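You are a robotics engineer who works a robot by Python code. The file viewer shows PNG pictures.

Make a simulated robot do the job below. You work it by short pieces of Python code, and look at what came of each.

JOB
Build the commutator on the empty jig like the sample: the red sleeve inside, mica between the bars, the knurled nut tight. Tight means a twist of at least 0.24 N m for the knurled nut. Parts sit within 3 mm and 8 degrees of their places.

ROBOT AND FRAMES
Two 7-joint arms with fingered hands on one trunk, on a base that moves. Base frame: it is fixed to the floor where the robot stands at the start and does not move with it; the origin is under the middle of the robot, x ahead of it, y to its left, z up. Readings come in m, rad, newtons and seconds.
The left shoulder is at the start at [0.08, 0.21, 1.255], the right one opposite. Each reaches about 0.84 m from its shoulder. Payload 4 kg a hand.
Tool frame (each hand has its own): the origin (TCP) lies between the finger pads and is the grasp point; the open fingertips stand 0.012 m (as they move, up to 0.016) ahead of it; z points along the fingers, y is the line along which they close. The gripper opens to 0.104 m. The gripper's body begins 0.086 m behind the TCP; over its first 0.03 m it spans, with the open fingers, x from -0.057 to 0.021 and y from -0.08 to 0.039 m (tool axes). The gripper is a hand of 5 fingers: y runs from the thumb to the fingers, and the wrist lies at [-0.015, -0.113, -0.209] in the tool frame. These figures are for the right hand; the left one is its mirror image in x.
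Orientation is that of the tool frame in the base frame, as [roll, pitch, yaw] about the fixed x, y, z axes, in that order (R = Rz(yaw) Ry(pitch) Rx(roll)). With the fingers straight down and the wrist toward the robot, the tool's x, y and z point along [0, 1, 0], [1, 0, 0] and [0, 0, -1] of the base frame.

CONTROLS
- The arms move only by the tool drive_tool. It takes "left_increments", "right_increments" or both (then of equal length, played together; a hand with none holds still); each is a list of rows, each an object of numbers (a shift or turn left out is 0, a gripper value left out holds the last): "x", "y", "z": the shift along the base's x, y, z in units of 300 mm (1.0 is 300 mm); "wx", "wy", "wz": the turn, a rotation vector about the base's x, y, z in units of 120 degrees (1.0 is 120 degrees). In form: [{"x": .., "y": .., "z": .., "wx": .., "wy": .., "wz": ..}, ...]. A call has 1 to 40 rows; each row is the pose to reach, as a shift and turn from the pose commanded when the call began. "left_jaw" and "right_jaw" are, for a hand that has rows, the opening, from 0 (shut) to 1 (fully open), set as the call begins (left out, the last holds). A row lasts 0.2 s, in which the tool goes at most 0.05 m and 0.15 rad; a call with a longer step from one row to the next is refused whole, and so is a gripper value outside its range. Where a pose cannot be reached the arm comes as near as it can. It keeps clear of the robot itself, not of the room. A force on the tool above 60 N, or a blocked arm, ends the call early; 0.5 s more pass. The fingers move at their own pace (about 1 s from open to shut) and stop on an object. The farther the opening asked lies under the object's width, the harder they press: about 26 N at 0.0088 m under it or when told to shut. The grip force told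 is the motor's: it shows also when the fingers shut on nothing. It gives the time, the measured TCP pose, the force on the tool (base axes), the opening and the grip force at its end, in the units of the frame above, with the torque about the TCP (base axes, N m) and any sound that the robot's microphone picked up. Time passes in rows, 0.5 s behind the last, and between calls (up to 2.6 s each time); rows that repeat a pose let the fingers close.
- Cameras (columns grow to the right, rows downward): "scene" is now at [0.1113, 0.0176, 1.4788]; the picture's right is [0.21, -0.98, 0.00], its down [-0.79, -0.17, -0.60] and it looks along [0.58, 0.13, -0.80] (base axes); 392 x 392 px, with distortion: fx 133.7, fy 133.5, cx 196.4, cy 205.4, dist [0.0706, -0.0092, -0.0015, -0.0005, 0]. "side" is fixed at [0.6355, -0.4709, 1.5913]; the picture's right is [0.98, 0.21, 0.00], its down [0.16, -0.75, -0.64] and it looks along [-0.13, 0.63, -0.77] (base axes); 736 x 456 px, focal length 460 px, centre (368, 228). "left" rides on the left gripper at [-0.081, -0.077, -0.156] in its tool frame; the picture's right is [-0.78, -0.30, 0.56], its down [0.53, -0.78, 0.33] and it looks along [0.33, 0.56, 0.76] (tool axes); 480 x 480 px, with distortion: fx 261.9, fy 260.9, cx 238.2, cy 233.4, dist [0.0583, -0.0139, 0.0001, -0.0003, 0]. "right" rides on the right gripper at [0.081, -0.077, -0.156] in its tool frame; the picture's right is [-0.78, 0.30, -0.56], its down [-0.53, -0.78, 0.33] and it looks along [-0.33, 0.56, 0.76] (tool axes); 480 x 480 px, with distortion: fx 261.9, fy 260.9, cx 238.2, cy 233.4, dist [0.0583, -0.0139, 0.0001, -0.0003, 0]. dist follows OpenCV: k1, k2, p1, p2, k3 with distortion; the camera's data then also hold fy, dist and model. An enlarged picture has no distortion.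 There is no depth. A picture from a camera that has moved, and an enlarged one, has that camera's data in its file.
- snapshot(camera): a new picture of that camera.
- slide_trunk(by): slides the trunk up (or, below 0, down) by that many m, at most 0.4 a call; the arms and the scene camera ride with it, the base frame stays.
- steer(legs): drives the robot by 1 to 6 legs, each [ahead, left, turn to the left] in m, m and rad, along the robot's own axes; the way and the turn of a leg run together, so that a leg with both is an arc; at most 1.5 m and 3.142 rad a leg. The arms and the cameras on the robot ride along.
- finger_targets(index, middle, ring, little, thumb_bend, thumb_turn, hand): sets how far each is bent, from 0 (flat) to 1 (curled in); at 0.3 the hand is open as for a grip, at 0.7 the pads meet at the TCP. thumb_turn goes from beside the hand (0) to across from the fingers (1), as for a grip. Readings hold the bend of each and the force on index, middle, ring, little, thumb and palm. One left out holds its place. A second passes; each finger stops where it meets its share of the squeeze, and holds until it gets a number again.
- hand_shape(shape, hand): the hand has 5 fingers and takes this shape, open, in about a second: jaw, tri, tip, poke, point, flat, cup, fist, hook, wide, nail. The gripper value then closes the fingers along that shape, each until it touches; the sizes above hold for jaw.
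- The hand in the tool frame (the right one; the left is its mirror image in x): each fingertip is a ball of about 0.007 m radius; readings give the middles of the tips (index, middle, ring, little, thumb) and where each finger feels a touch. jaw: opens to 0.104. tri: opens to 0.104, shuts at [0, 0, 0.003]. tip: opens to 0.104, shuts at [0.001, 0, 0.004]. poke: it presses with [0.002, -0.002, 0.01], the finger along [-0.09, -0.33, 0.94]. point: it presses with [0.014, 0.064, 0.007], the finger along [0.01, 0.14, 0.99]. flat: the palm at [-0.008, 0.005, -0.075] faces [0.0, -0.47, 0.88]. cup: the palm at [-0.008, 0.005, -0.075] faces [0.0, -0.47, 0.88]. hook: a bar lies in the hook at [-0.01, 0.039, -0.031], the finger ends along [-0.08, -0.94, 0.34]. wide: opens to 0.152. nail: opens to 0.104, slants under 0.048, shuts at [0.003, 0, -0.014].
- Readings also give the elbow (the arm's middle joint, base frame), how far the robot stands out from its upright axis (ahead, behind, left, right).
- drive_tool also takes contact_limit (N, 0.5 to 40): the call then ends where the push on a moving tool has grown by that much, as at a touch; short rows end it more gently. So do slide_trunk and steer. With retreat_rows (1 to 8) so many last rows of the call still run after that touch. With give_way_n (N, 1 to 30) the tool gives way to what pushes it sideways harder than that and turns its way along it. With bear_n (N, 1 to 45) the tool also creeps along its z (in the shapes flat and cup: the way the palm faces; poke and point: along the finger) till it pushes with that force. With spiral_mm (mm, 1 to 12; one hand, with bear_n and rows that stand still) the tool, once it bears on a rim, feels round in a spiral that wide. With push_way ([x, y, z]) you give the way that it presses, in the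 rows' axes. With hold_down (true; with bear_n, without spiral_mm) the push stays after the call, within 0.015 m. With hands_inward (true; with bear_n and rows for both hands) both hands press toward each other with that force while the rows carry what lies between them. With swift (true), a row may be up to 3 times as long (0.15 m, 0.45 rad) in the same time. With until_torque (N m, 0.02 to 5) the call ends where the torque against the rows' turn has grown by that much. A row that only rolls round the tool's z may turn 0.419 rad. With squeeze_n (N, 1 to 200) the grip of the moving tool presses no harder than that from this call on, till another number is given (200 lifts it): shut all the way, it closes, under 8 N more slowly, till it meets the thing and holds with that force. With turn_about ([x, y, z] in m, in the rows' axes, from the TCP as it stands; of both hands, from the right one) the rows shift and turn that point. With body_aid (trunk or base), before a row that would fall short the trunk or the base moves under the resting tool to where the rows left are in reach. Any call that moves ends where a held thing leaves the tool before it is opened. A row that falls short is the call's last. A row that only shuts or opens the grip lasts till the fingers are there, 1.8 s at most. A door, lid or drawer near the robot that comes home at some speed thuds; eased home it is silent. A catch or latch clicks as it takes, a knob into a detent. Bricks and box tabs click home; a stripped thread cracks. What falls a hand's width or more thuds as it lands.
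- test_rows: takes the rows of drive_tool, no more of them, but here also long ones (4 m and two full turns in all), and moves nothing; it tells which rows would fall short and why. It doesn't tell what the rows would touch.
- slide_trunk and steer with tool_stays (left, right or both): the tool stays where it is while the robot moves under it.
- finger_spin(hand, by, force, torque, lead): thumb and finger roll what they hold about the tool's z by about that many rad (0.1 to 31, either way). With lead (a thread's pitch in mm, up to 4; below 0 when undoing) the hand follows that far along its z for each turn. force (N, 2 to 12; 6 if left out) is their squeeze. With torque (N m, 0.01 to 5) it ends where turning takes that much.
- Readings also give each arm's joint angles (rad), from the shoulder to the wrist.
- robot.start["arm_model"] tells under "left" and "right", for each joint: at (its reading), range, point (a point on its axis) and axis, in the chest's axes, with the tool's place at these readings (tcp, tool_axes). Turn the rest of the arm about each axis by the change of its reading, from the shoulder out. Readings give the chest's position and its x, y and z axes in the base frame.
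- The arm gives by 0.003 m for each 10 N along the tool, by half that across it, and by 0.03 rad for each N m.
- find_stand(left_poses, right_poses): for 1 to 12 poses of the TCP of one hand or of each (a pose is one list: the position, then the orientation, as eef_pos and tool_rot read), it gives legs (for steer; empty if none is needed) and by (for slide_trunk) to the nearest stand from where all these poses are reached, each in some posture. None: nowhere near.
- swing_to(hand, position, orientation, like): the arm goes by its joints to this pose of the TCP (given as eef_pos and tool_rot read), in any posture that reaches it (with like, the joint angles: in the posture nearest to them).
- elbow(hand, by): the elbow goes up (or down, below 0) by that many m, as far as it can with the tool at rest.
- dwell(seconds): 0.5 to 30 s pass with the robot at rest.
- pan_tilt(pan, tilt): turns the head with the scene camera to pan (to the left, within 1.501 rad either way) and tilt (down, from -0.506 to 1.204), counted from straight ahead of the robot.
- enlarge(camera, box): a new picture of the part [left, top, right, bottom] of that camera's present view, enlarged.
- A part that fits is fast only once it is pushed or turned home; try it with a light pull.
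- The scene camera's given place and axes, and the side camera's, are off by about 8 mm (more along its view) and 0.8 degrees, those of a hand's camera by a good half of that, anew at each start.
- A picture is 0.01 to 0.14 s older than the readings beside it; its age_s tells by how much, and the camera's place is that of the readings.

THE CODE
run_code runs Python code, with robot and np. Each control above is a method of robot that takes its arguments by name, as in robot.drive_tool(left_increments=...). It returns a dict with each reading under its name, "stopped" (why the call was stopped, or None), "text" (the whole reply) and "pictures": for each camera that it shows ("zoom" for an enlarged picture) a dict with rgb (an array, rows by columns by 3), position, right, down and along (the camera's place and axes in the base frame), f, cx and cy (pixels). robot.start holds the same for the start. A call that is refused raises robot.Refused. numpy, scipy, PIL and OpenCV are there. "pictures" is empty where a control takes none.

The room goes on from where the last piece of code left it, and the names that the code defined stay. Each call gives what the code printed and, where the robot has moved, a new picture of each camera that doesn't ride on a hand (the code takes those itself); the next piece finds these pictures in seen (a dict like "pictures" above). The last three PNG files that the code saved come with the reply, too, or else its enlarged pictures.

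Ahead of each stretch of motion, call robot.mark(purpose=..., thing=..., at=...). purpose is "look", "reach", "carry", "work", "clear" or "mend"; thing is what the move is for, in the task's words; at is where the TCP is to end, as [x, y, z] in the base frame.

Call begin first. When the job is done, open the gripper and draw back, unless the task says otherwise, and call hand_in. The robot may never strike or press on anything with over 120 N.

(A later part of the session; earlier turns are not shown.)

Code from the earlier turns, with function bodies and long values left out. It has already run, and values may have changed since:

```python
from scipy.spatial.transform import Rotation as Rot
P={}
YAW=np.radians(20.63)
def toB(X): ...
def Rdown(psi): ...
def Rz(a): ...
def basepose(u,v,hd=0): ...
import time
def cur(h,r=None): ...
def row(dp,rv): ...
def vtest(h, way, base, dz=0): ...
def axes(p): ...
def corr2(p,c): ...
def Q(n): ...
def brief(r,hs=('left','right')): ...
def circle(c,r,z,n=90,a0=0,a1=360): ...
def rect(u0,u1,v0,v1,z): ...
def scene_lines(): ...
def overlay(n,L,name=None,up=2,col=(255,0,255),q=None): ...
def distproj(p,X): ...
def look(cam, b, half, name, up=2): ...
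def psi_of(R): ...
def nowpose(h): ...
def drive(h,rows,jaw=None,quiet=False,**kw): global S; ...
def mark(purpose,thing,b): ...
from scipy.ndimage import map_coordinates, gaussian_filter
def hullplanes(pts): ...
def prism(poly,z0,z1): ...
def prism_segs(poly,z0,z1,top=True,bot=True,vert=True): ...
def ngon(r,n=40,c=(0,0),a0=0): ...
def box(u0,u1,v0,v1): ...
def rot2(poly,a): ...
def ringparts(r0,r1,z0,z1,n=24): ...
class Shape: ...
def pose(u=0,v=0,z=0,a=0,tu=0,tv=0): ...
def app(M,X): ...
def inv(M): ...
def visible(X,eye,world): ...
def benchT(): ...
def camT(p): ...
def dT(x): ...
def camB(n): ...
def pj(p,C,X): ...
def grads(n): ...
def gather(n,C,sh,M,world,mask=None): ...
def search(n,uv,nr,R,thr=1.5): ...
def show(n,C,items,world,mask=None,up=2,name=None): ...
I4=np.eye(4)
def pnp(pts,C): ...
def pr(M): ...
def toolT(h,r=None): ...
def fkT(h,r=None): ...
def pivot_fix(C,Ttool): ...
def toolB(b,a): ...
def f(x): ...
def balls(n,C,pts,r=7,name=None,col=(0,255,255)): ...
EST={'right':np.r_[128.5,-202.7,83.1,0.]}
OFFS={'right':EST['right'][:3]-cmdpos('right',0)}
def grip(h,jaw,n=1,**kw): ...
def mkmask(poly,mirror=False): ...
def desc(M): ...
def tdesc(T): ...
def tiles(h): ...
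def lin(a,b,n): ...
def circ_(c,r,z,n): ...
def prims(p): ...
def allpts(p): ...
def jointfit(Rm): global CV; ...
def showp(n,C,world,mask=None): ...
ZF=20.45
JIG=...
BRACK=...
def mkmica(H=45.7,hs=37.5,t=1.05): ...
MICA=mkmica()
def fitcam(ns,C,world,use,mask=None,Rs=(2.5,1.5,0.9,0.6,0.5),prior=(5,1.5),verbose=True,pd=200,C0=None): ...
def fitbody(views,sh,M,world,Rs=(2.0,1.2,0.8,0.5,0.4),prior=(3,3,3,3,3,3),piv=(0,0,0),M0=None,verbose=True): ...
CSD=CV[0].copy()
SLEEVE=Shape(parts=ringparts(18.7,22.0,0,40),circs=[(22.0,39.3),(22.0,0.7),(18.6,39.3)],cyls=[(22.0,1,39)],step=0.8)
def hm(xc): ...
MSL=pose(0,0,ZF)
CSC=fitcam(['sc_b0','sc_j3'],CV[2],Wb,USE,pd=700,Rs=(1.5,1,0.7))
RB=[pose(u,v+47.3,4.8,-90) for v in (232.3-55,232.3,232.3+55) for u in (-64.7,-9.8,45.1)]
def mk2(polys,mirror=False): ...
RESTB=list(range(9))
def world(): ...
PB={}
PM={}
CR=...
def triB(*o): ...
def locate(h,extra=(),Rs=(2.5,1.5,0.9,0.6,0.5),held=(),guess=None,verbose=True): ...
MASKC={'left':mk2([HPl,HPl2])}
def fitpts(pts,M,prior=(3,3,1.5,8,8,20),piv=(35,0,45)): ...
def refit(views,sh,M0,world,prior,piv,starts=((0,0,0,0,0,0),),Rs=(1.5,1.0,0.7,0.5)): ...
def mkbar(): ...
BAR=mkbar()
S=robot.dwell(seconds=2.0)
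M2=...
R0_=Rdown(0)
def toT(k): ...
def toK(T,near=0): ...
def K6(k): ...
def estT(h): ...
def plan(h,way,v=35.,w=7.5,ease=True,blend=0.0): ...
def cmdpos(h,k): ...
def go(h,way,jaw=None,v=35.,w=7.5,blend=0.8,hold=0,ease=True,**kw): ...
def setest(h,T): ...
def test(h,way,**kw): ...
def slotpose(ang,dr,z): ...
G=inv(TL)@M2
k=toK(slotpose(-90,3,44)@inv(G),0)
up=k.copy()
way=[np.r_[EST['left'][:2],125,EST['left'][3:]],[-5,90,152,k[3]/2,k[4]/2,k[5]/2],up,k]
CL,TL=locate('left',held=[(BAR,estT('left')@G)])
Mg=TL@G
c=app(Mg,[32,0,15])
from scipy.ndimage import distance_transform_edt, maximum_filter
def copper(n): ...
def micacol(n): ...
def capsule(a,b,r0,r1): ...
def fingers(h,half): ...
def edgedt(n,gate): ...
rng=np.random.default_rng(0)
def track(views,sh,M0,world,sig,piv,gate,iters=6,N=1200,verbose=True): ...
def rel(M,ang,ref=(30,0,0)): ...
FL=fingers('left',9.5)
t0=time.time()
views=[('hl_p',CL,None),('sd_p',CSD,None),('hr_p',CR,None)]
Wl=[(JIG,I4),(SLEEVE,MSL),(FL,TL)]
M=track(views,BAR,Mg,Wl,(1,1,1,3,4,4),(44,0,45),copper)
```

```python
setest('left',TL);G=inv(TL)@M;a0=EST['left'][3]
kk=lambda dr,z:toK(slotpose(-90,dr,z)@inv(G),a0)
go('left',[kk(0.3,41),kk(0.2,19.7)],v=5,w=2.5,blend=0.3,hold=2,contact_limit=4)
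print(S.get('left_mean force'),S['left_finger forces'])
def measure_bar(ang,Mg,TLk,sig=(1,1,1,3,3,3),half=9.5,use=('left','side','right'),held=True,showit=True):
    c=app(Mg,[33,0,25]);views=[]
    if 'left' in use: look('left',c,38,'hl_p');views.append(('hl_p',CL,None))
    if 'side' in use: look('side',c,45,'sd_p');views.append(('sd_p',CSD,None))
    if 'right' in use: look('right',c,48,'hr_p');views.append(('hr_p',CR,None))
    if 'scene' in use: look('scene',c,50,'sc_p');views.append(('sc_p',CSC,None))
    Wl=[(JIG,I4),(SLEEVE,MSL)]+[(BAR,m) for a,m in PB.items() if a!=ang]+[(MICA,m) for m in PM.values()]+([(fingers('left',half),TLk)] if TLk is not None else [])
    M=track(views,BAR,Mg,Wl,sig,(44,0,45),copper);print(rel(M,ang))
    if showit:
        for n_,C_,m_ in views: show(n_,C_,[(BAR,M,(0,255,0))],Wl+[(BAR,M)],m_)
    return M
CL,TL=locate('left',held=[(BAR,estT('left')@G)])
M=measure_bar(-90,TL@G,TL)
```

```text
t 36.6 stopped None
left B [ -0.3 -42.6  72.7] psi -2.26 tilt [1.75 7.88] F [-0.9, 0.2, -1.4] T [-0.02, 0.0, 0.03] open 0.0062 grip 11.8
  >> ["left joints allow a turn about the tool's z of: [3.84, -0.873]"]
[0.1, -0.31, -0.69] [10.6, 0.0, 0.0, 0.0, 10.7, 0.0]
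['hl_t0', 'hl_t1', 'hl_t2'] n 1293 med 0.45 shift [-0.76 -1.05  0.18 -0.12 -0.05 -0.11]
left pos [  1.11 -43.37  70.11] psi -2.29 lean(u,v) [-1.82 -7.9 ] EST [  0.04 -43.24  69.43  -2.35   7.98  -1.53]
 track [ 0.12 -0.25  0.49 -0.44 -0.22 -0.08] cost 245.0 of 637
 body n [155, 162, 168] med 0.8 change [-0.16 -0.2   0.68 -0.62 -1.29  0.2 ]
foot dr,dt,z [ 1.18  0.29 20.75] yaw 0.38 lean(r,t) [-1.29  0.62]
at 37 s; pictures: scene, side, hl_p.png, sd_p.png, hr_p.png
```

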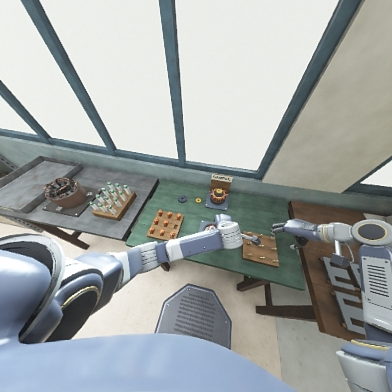

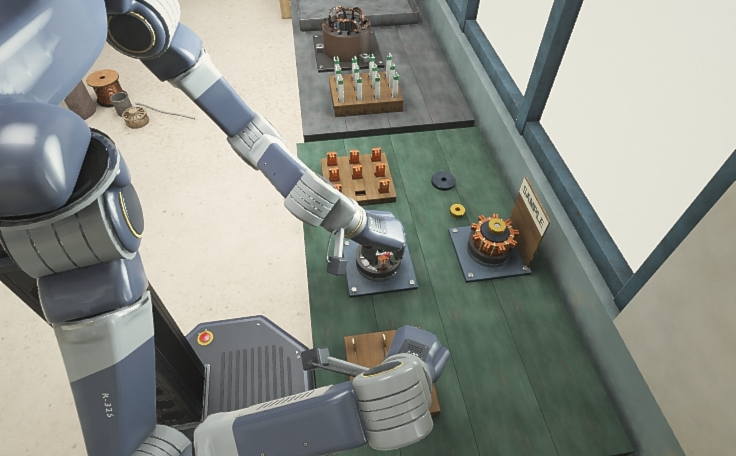

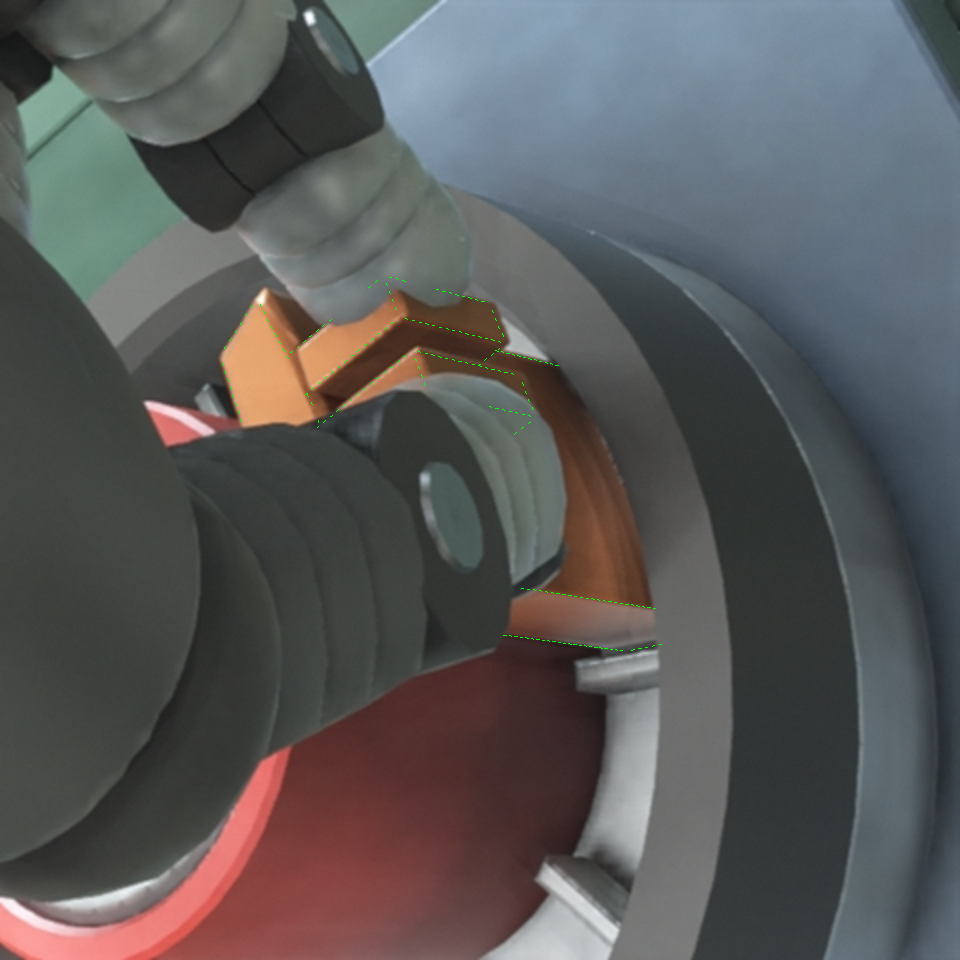

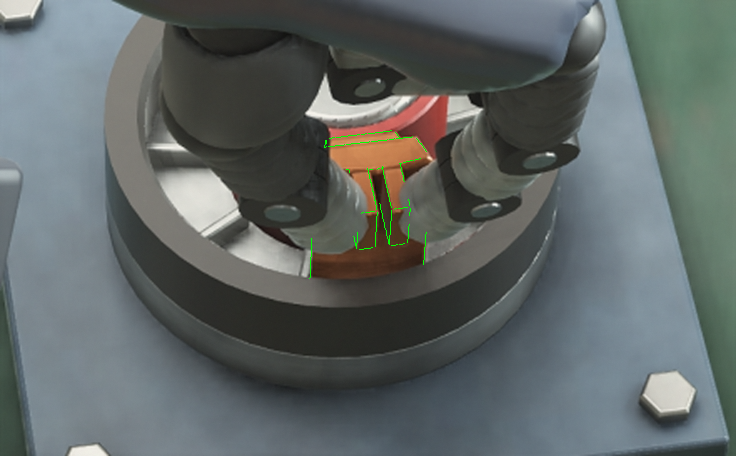

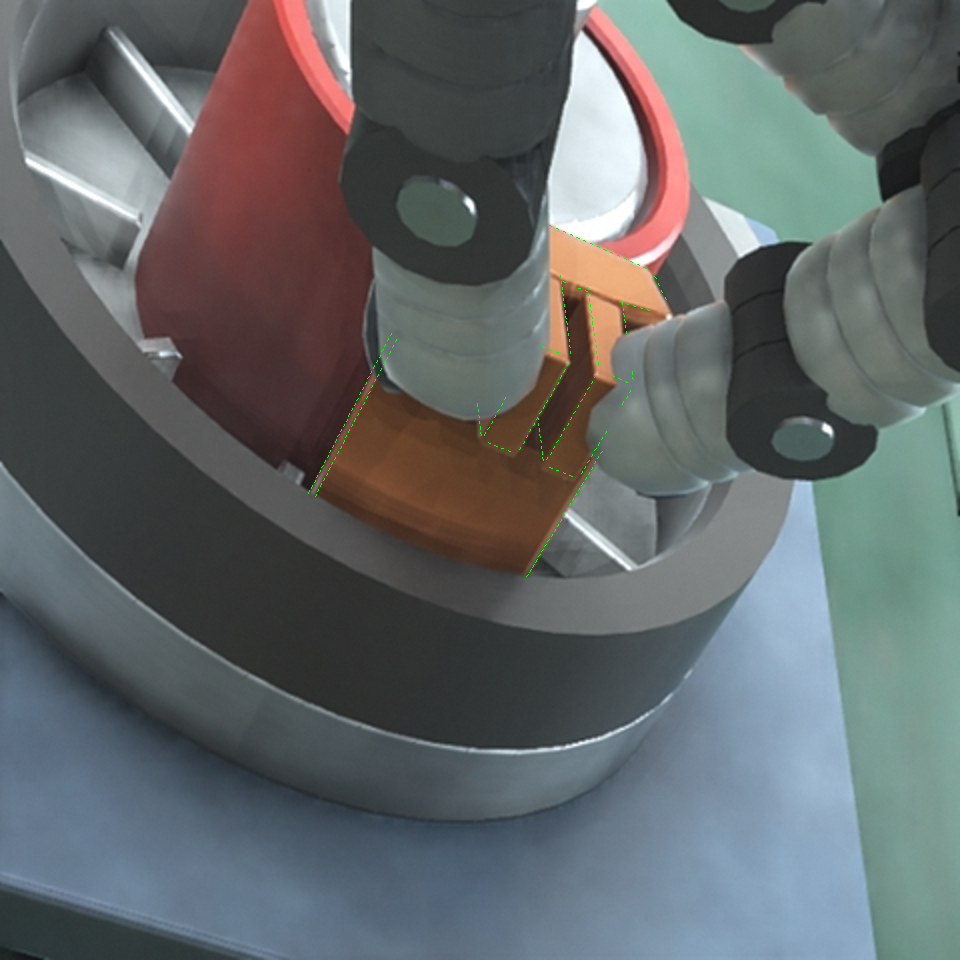

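```python
setest('left',TL)
def barpick(i): 
    return np.array([[-64.6,-9.8,45.0][i%3],[180.1,234.8,289.5][i//3]+0.3,54.3])
def release_and_next(ang,i,M):
    p=barpick(i);k=EST['left'].copy()
    mark('clear','bar',k[:3]+[0,0,45])
    grip('left',0.17,n=2)
    up=k.copy();up[2]+=22;up2=k.copy();up2[2]=125
    mark('reach','bar',p)
    go('left',[up,up2,[p[0],p[1]-5,112,0,0,0],[p[0],p[1],72,0,0,0]],v=34,blend=0.9)
def measure_placed(ang,M,use=('side','right','scene')):
    global CSC,CR
    look('scene',[0,0,40],85,'sc_j3');CSC=fitcam(['sc_j3'],CSC,world()+[(BAR,M)],[(JIG,I4)],pd=700,Rs=(1.5,1,0.7),prior=(2,0.05),verbose=False)
    Mg=slotpose(ang,0.5,ZF)
    PB[ang]=measure_bar(ang,Mg,None,sig=(0.8,0.8,0.6,1,1,2),use=use)
release_and_next(-90,0,M)
measure_placed(-90,M)
CL,TL=locate('left',[(BAR,RB[i]) for i in RESTB])
```

```text
t 38.0 stopped None
left B [ -0.6 -41.3  71.4] psi -2.26 tilt [1.75 7.88] F [-0.1, -0.1, 0.9] T [0.01, 0.04, 0.0] open 0.0154 grip 0.0
  >> ["left joints allow a turn about the tool's z of: [3.84, -0.873]"]
  fingers [0.1, 0.0, 0.0, 0.0, 0.1, 0.1] tips [[-1.8, 14.9, 3.4], [8.2, -3.1, -57.9], [-2.1, -14.1, 3.0]]
t 40.8 stopped None
left B [-66.2 182.7  74.1] psi -0.22 tilt [-0.09  0.57] F [-0.3, -0.1, 0.2] T [0.01, -0.03, 0.01] open 0.0172 grip 0.0
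  >> ["left joints allow a turn about the tool's z of: [4.189, -0.175]"]
 track [ 0.09  0.39 -0.16  0.03  0.39  0.28] cost 131.0 of 561
 body n [322, 336, 368] med 0.76 change [ 0.06  0.42 -0.28 -0.06  0.32  0.15]
foot dr,dt,z [ 0.31  0.34 20.24] yaw 0.15 lean(r,t) [0.32 0.06]
['hl_t0', 'hl_t1', 'hl_t2'] n 2694 med 0.51 shift [ 0.26  0.12 -0.04  0.05 -0.29  0.39]
left pos [-64.73 180.43  71.92] psi -0.23 lean(u,v) [-0.06 -0.43] EST [-64.6 180.4  72.    0.    0.    0. ]
at 41 s; pictures: scene, side, sd_p.png, hr_p.png, sc_p.png
```

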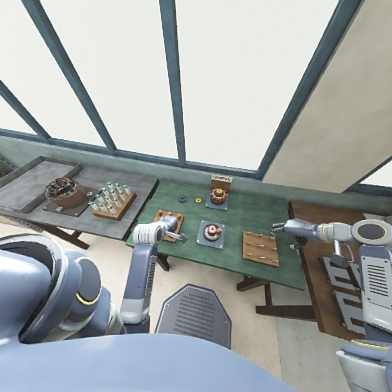

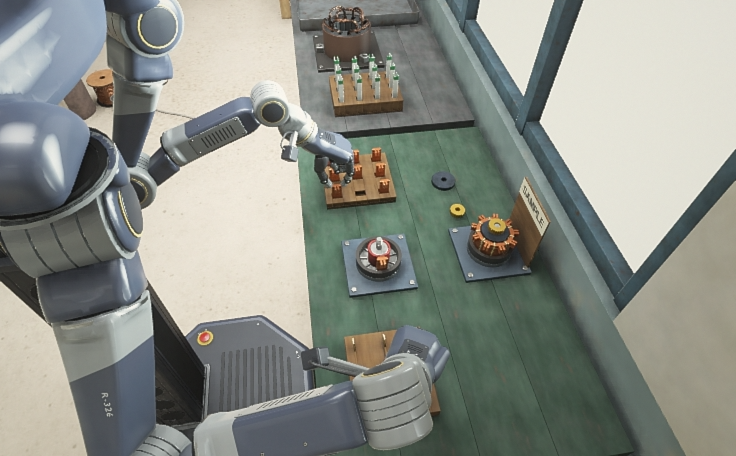

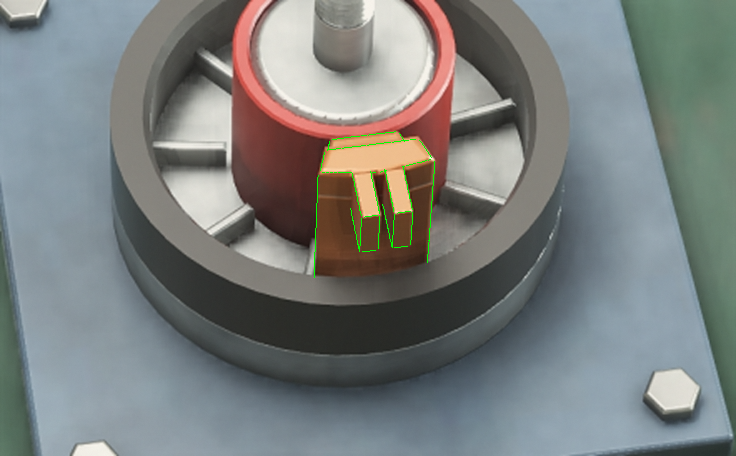

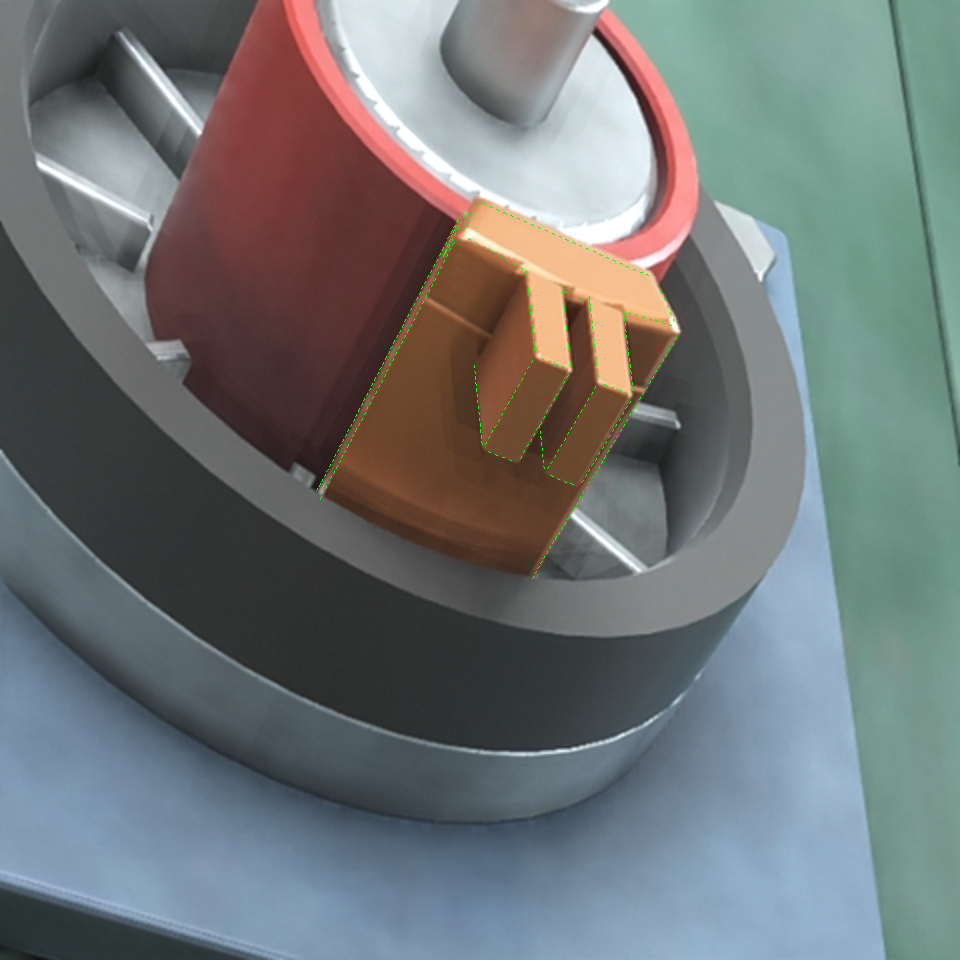

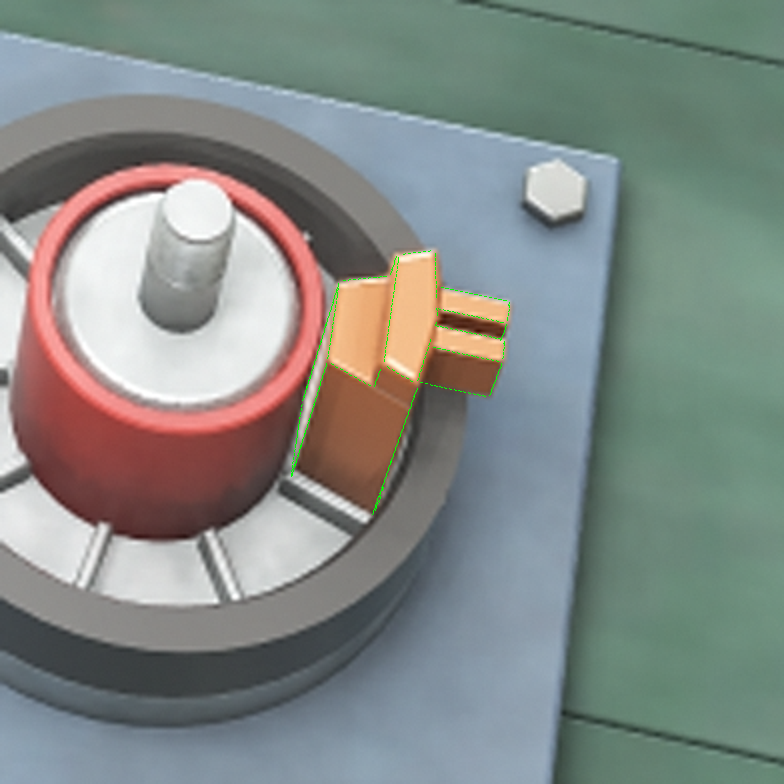

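```python
G0=inv(toT(K6([0,0,0,0])))@(pose(0.5,0,-3.3)@pose(0,0,0,-90)@dT([0,0,0,0,-4,0])@pose(-44.3,0,-45))
def pick_bar(i,TLk):
    setest('left',TLk);p=barpick(i);tp=np.array(S['left_fingertips'])[[0,4]]*1000;print('tips',tp.tolist())
    p=p-np.array([tp[:,1].mean()*0.5,np.clip(tp[:,0].mean(),-2,2)*0.7,0])
    go('left',[[p[0],p[1],66],[*p]],v=10,blend=0.4,quiet=True)
    grip('left',0.0,squeeze_n=12);print(S['left_touch']);RESTB.remove(i)
def carry_bar(ang,Gp):
    d_=(ang+90+180)%360-180
    k=toK(slotpose(ang,3,76)@inv(Gp),d_);e=EST['left']
    mark('carry','bar',toK(slotpose(ang,0,ZF)@inv(Gp),d_)[:3])
    up=k.copy();up[2]=152;mid=(e+up)/2;mid[2]=152
    way=[np.r_[e[:2],72,e[3:]],np.r_[e[:2],122,e[3:]],mid,up,k]
    go('left',way,v=30,blend=0.9,hold=1)
def see_bar(ang,Gp,sig=(1.5,1.5,1.2,3,4,4),use=('left','side','right')):
    global CL,TL,G,M
    CL,TL=locate('left',[(BAR,m) for m in PB.values()],held=[(BAR,estT('left')@Gp)]);setest('left',TL)
    M=measure_bar(ang,TL@Gp,TL,sig=sig,use=use);G=inv(TL)@M
    print(' grip at',app(inv(G),np.array([S['left_touch'][0],S['left_touch'][4]])*1000).round(1).tolist() if S.get('left_touch') else None,'G',toK(inv(G)).round(2))
print(toK(inv(G0)),toK(inv(G)))
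pick_bar(0,TL)
carry_bar(-130,G0)
see_bar(-130,G0)
```

```text
[44.5302 -0.5    48.292  90.      4.      0.    ] [43.043   0.0384 49.7342 87.6537  7.9778 -1.5268]
tips [[-0.6, 16.2, 4.7], [0.2, -16.9, 2.9]]
t 43.1 stopped None
left B [-66.4 181.   56.4] psi -0.22 tilt [-0.03  0.  ] F [0.0, 0.5, 0.3] T [0.0, -0.02, -0.02] open 0.0081 grip 12.5
  >> ["left joints allow a turn about the tool's z of: [4.189, 0.0]"]
  fingers [11.0, 0.1, 0.0, 0.0, 11.0, 0.0] tips [[-2.3, 9.6, 4.0], [10.0, -3.8, -51.6], [-0.5, -9.4, 2.2]]
[[-0.002, 0.0057, 0.0034], None, None, None, [-0.0007, -0.0057, 0.0034]]
t 46.1 stopped None
left B [-32.8 -35.5 126.8] psi -40.15 tilt [2.23 2.69] F [-0.1, 1.1, -0.9] T [0.01, 0.01, 0.0] open 0.0071 grip 12.0
  >> ["left joints allow a turn about the tool's z of: [3.665, -1.222]"]
['hl_t0', 'hl_t1', 'hl_t2'] n 2044 med 0.45 shift [ 0.52 -0.1  -0.88  0.19  0.41 -0.28]
left pos [-31.91 -36.38 124.51] psi -40.02 lean(u,v) [-2.24 -2.64] EST [-30.93 -36.09 124.29 -40.     4.     0.  ]
 track [ 0.05 -0.84  0.75 -3.65 -3.69 -4.21] cost 233.0 of 770
 body n [221, 241, 259] med 1.02 change [-0.13 -0.89  0.64 -3.55 -4.04 -4.11]
foot dr,dt,z [ 7.31 -3.35 75.93] yaw -4.02 lean(r,t) [-4.44  3.67]
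 grip at [[44.7, 5.9, 43.6], [44.9, -4.7, 44.2]] G [44.83  0.28 47.62 94.24  7.9  -3.7 ]
at 46 s; pictures: scene, side, hl_p.png, sd_p.png, hr_p.png
```

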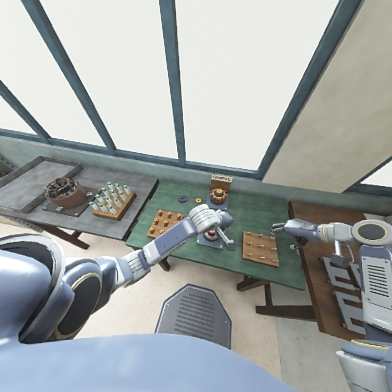

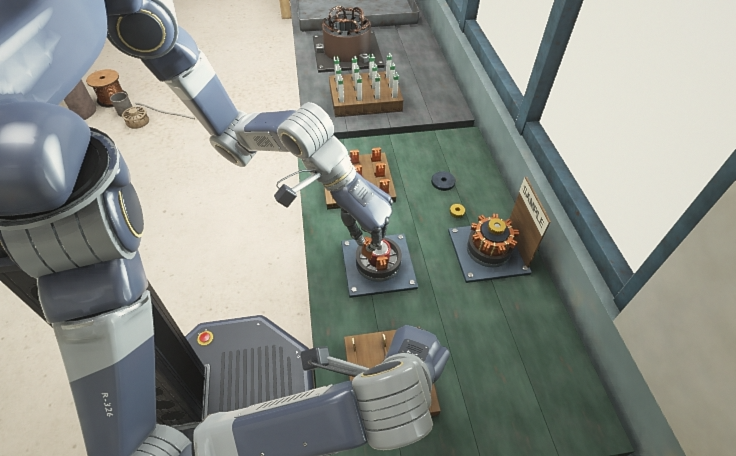

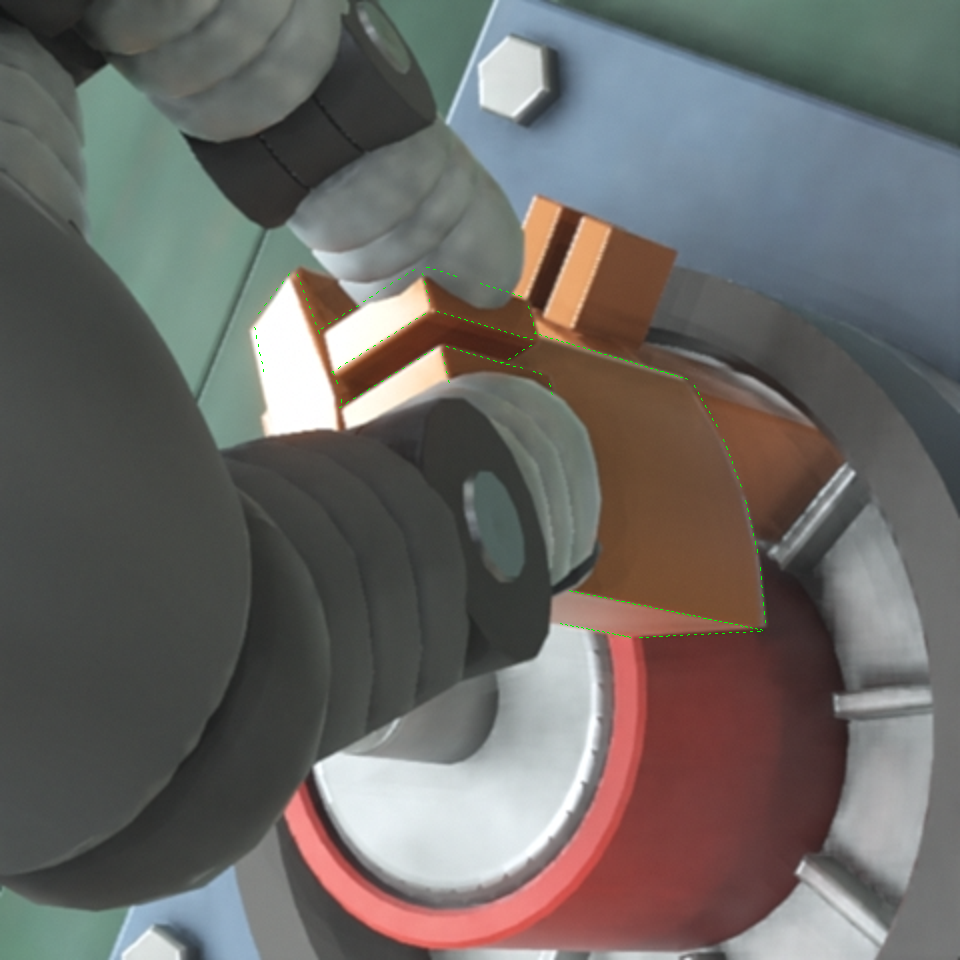

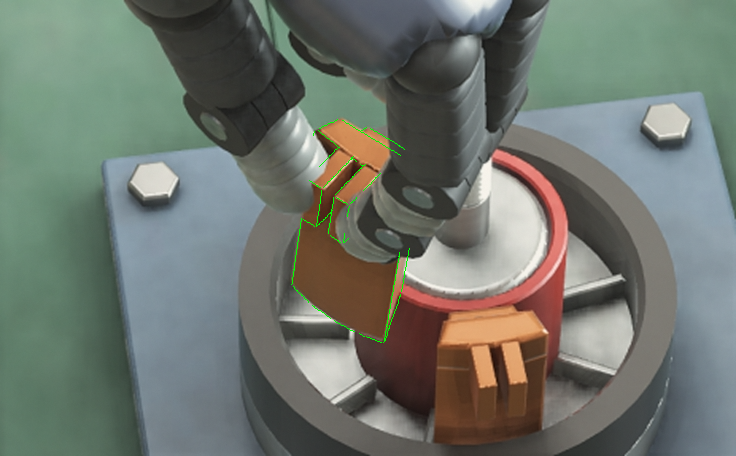

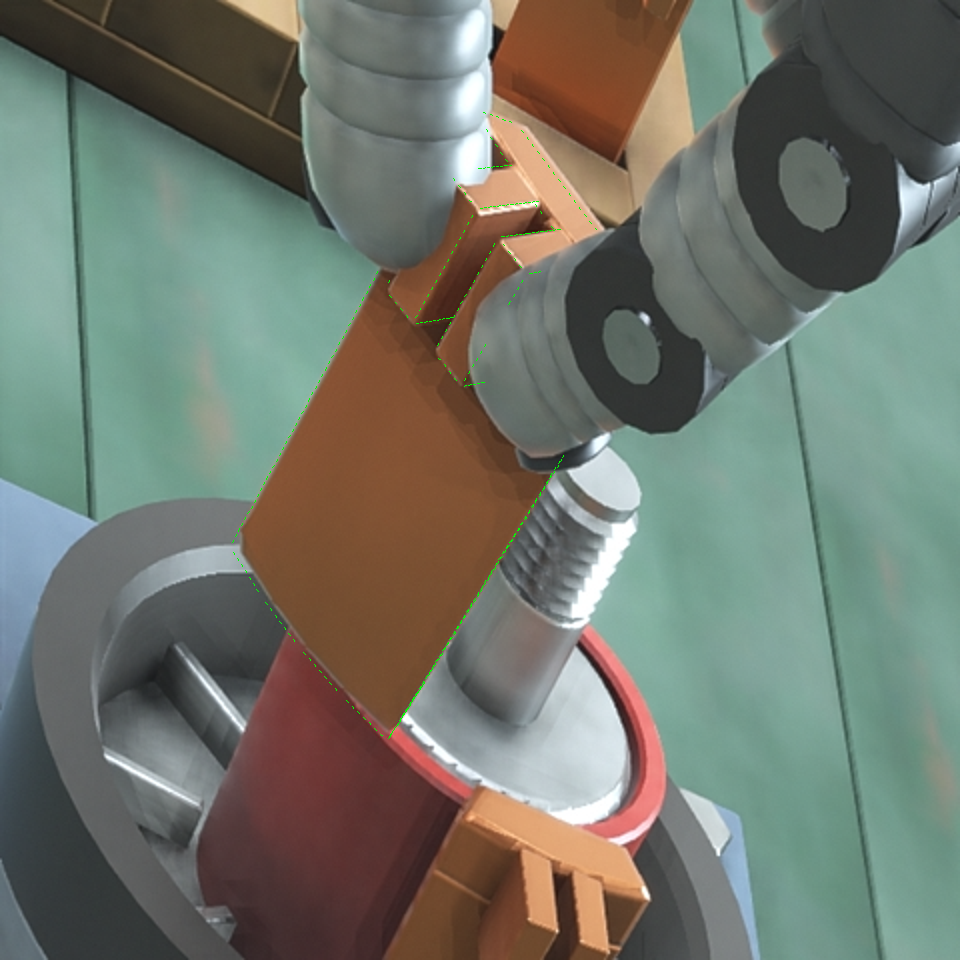

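```python
def kk(ang,dr,z,dt=0): return toK(pose(0,0,z,ang)@pose(dr,dt,0)@inv(G),EST['left'][3])
def lower1(ang):
    go('left',[kk(ang,3,72),kk(ang,1.2,42)],v=9,w=3,blend=0.4,hold=1,contact_limit=3)
    see_bar(ang,G,sig=(1,1,0.8,2,2,3))
lower1(-130)
```

```text
t 48.4 stopped None
left B [-29.2 -34.2  91.5] psi -36.1 tilt [7.41 4.58] F [-0.5, 0.4, -1.6] T [0.0, 0.03, 0.0] open 0.0064 grip 12.0
  >> ["left joints allow a turn about the tool's z of: [3.84, -1.396]"]
['hl_t0', 'hl_t1', 'hl_t2'] n 1685 med 0.4 shift [ 0.29  0.4   0.74 -0.03  0.    0.2 ]
left pos [-29.05 -35.13  88.89] psi -36.14 lean(u,v) [-7.59 -4.38] EST [-29.37 -35.44  89.62 -35.76   7.9   -3.7 ]
 track [ 0.47 -0.3  -0.28  0.42 -0.25  1.74] cost 247.0 of 795
 body n [203, 232, 222] med 0.98 change [ 0.38 -0.27 -0.39  0.28 -0.22  1.76]
foot dr,dt,z [ 1.22 -0.5  40.86] yaw 1.65 lean(r,t) [-0.1  -0.17]
 grip at [[45.2, 5.8, 44.6], [45.2, -4.1, 45.1]] G [44.47  0.55 48.   92.45  8.14 -3.43]
at 48 s; pictures: scene, side, hl_p.png, sd_p.png, hr_p.png
```

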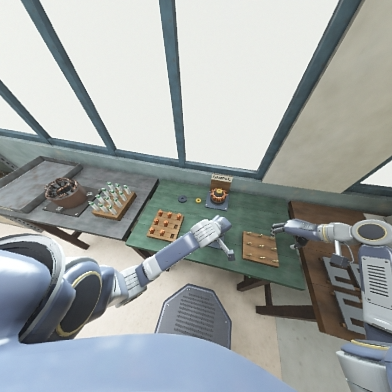

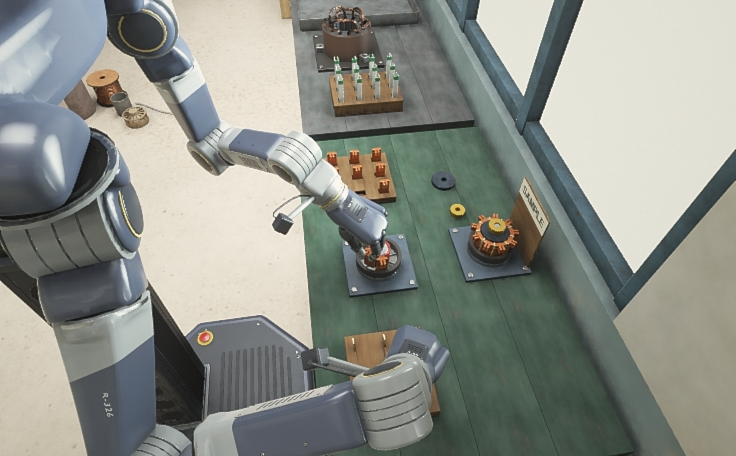

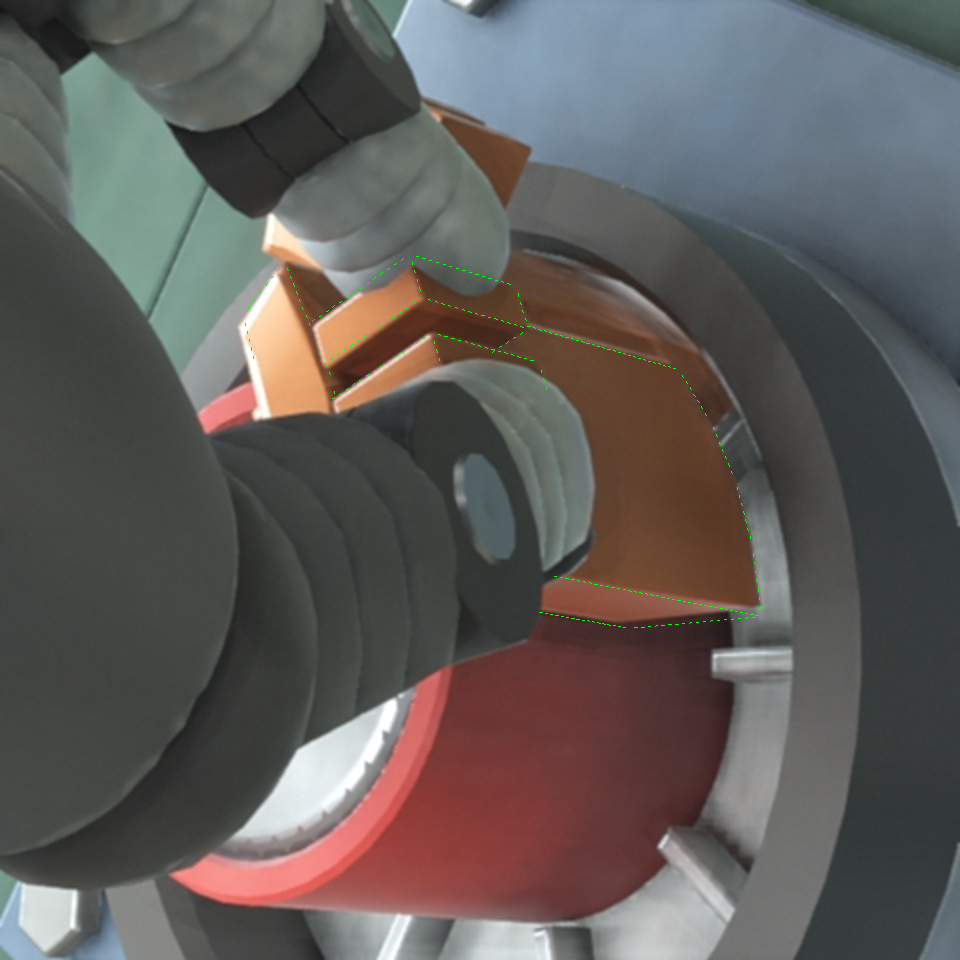

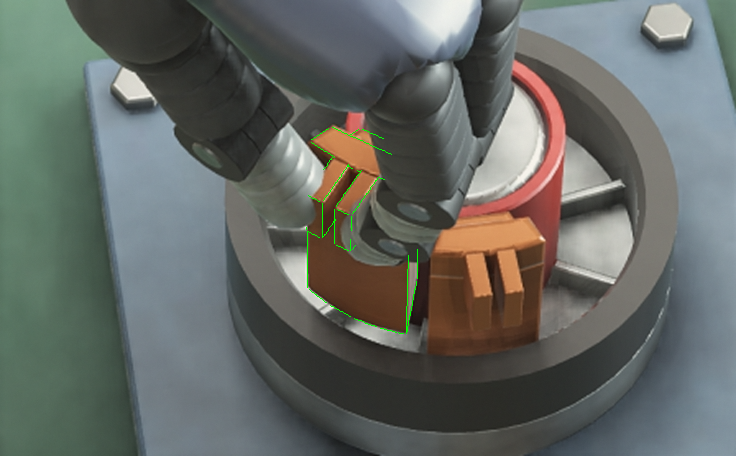

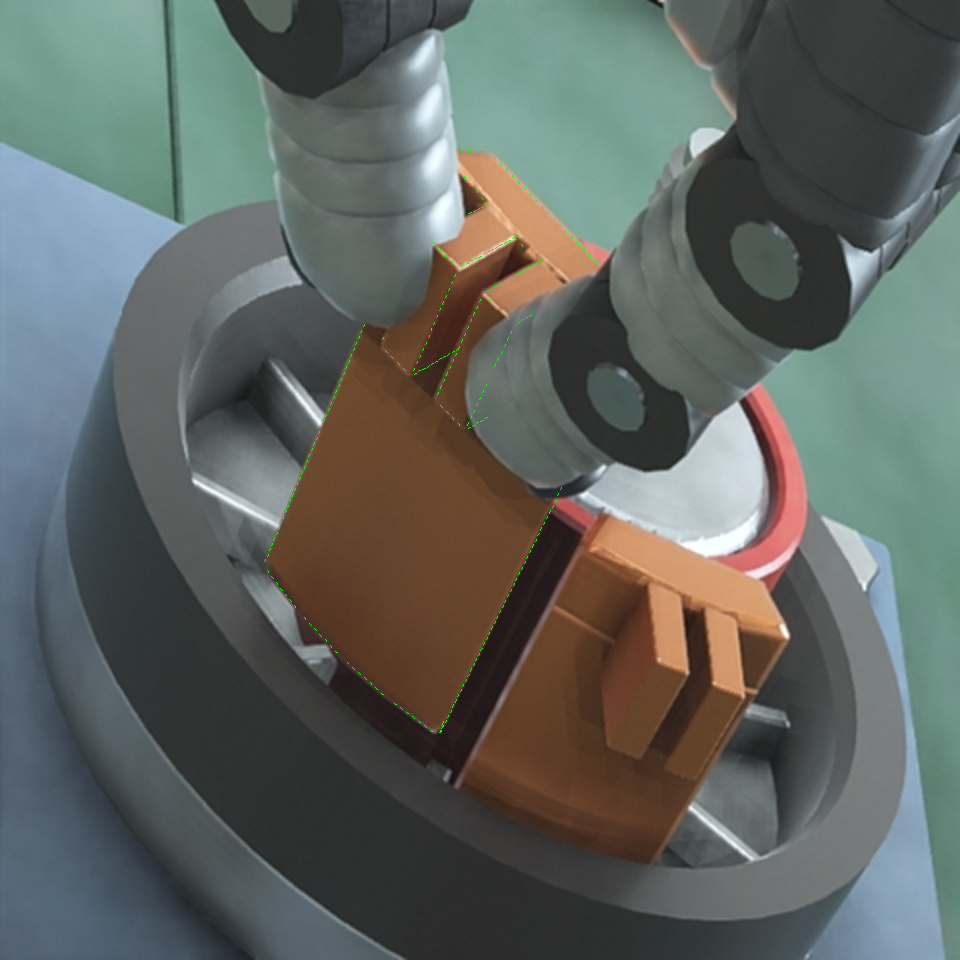

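```python
def lower2(ang):
    go('left',[kk(ang,0.5,37),kk(ang,0.4,19.4)],v=5,w=2.5,blend=0.3,hold=2,contact_limit=4)
    print(S.get('left_mean force'),S['left_finger forces'])
    see_bar(ang,G,sig=(1,1,1.2,2,2,2))
lower2(-130)
```

```text
t 50.2 stopped None
left B [-29.1 -35.5  71. ] psi -37.59 tilt [7.53 4.38] F [-0.2, -0.1, -1.1] T [0.02, 0.02, 0.01] open 0.0064 grip 11.9
  >> ["left joints allow a turn about the tool's z of: [3.665, -1.396]"]
[-0.67, 0.13, 0.04] [10.3, 0.0, 0.0, 0.0, 10.5, 0.1]
['hl_t0', 'hl_t1', 'hl_t2'] n 1536 med 0.45 shift [-0.61 -0.98 -0.07 -0.17  0.01 -0.31]
left pos [-28.02 -35.48  68.11] psi -37.46 lean(u,v) [-7.55 -4.27] EST [-28.42 -34.73  67.4  -37.55   8.14  -3.43]
 track [ 0.11 -0.07  0.5  -0.39  0.14 -0.42] cost 237.0 of 553
 body n [101, 157, 160] med 0.98 change [ 0.22 -0.09  0.46 -0.48  0.25 -0.72]
foot dr,dt,z [ 0.87  0.45 20.59] yaw -0.40 lean(r,t) [0.11 0.45]
 grip at [[44.7, 5.8, 43.6], [45.6, -3.8, 43.8]] G [44.23  0.62 47.55 93.22  7.87 -3.89]
at 50 s; pictures: scene, side, hl_p.png, sd_p.png, hr_p.png
```

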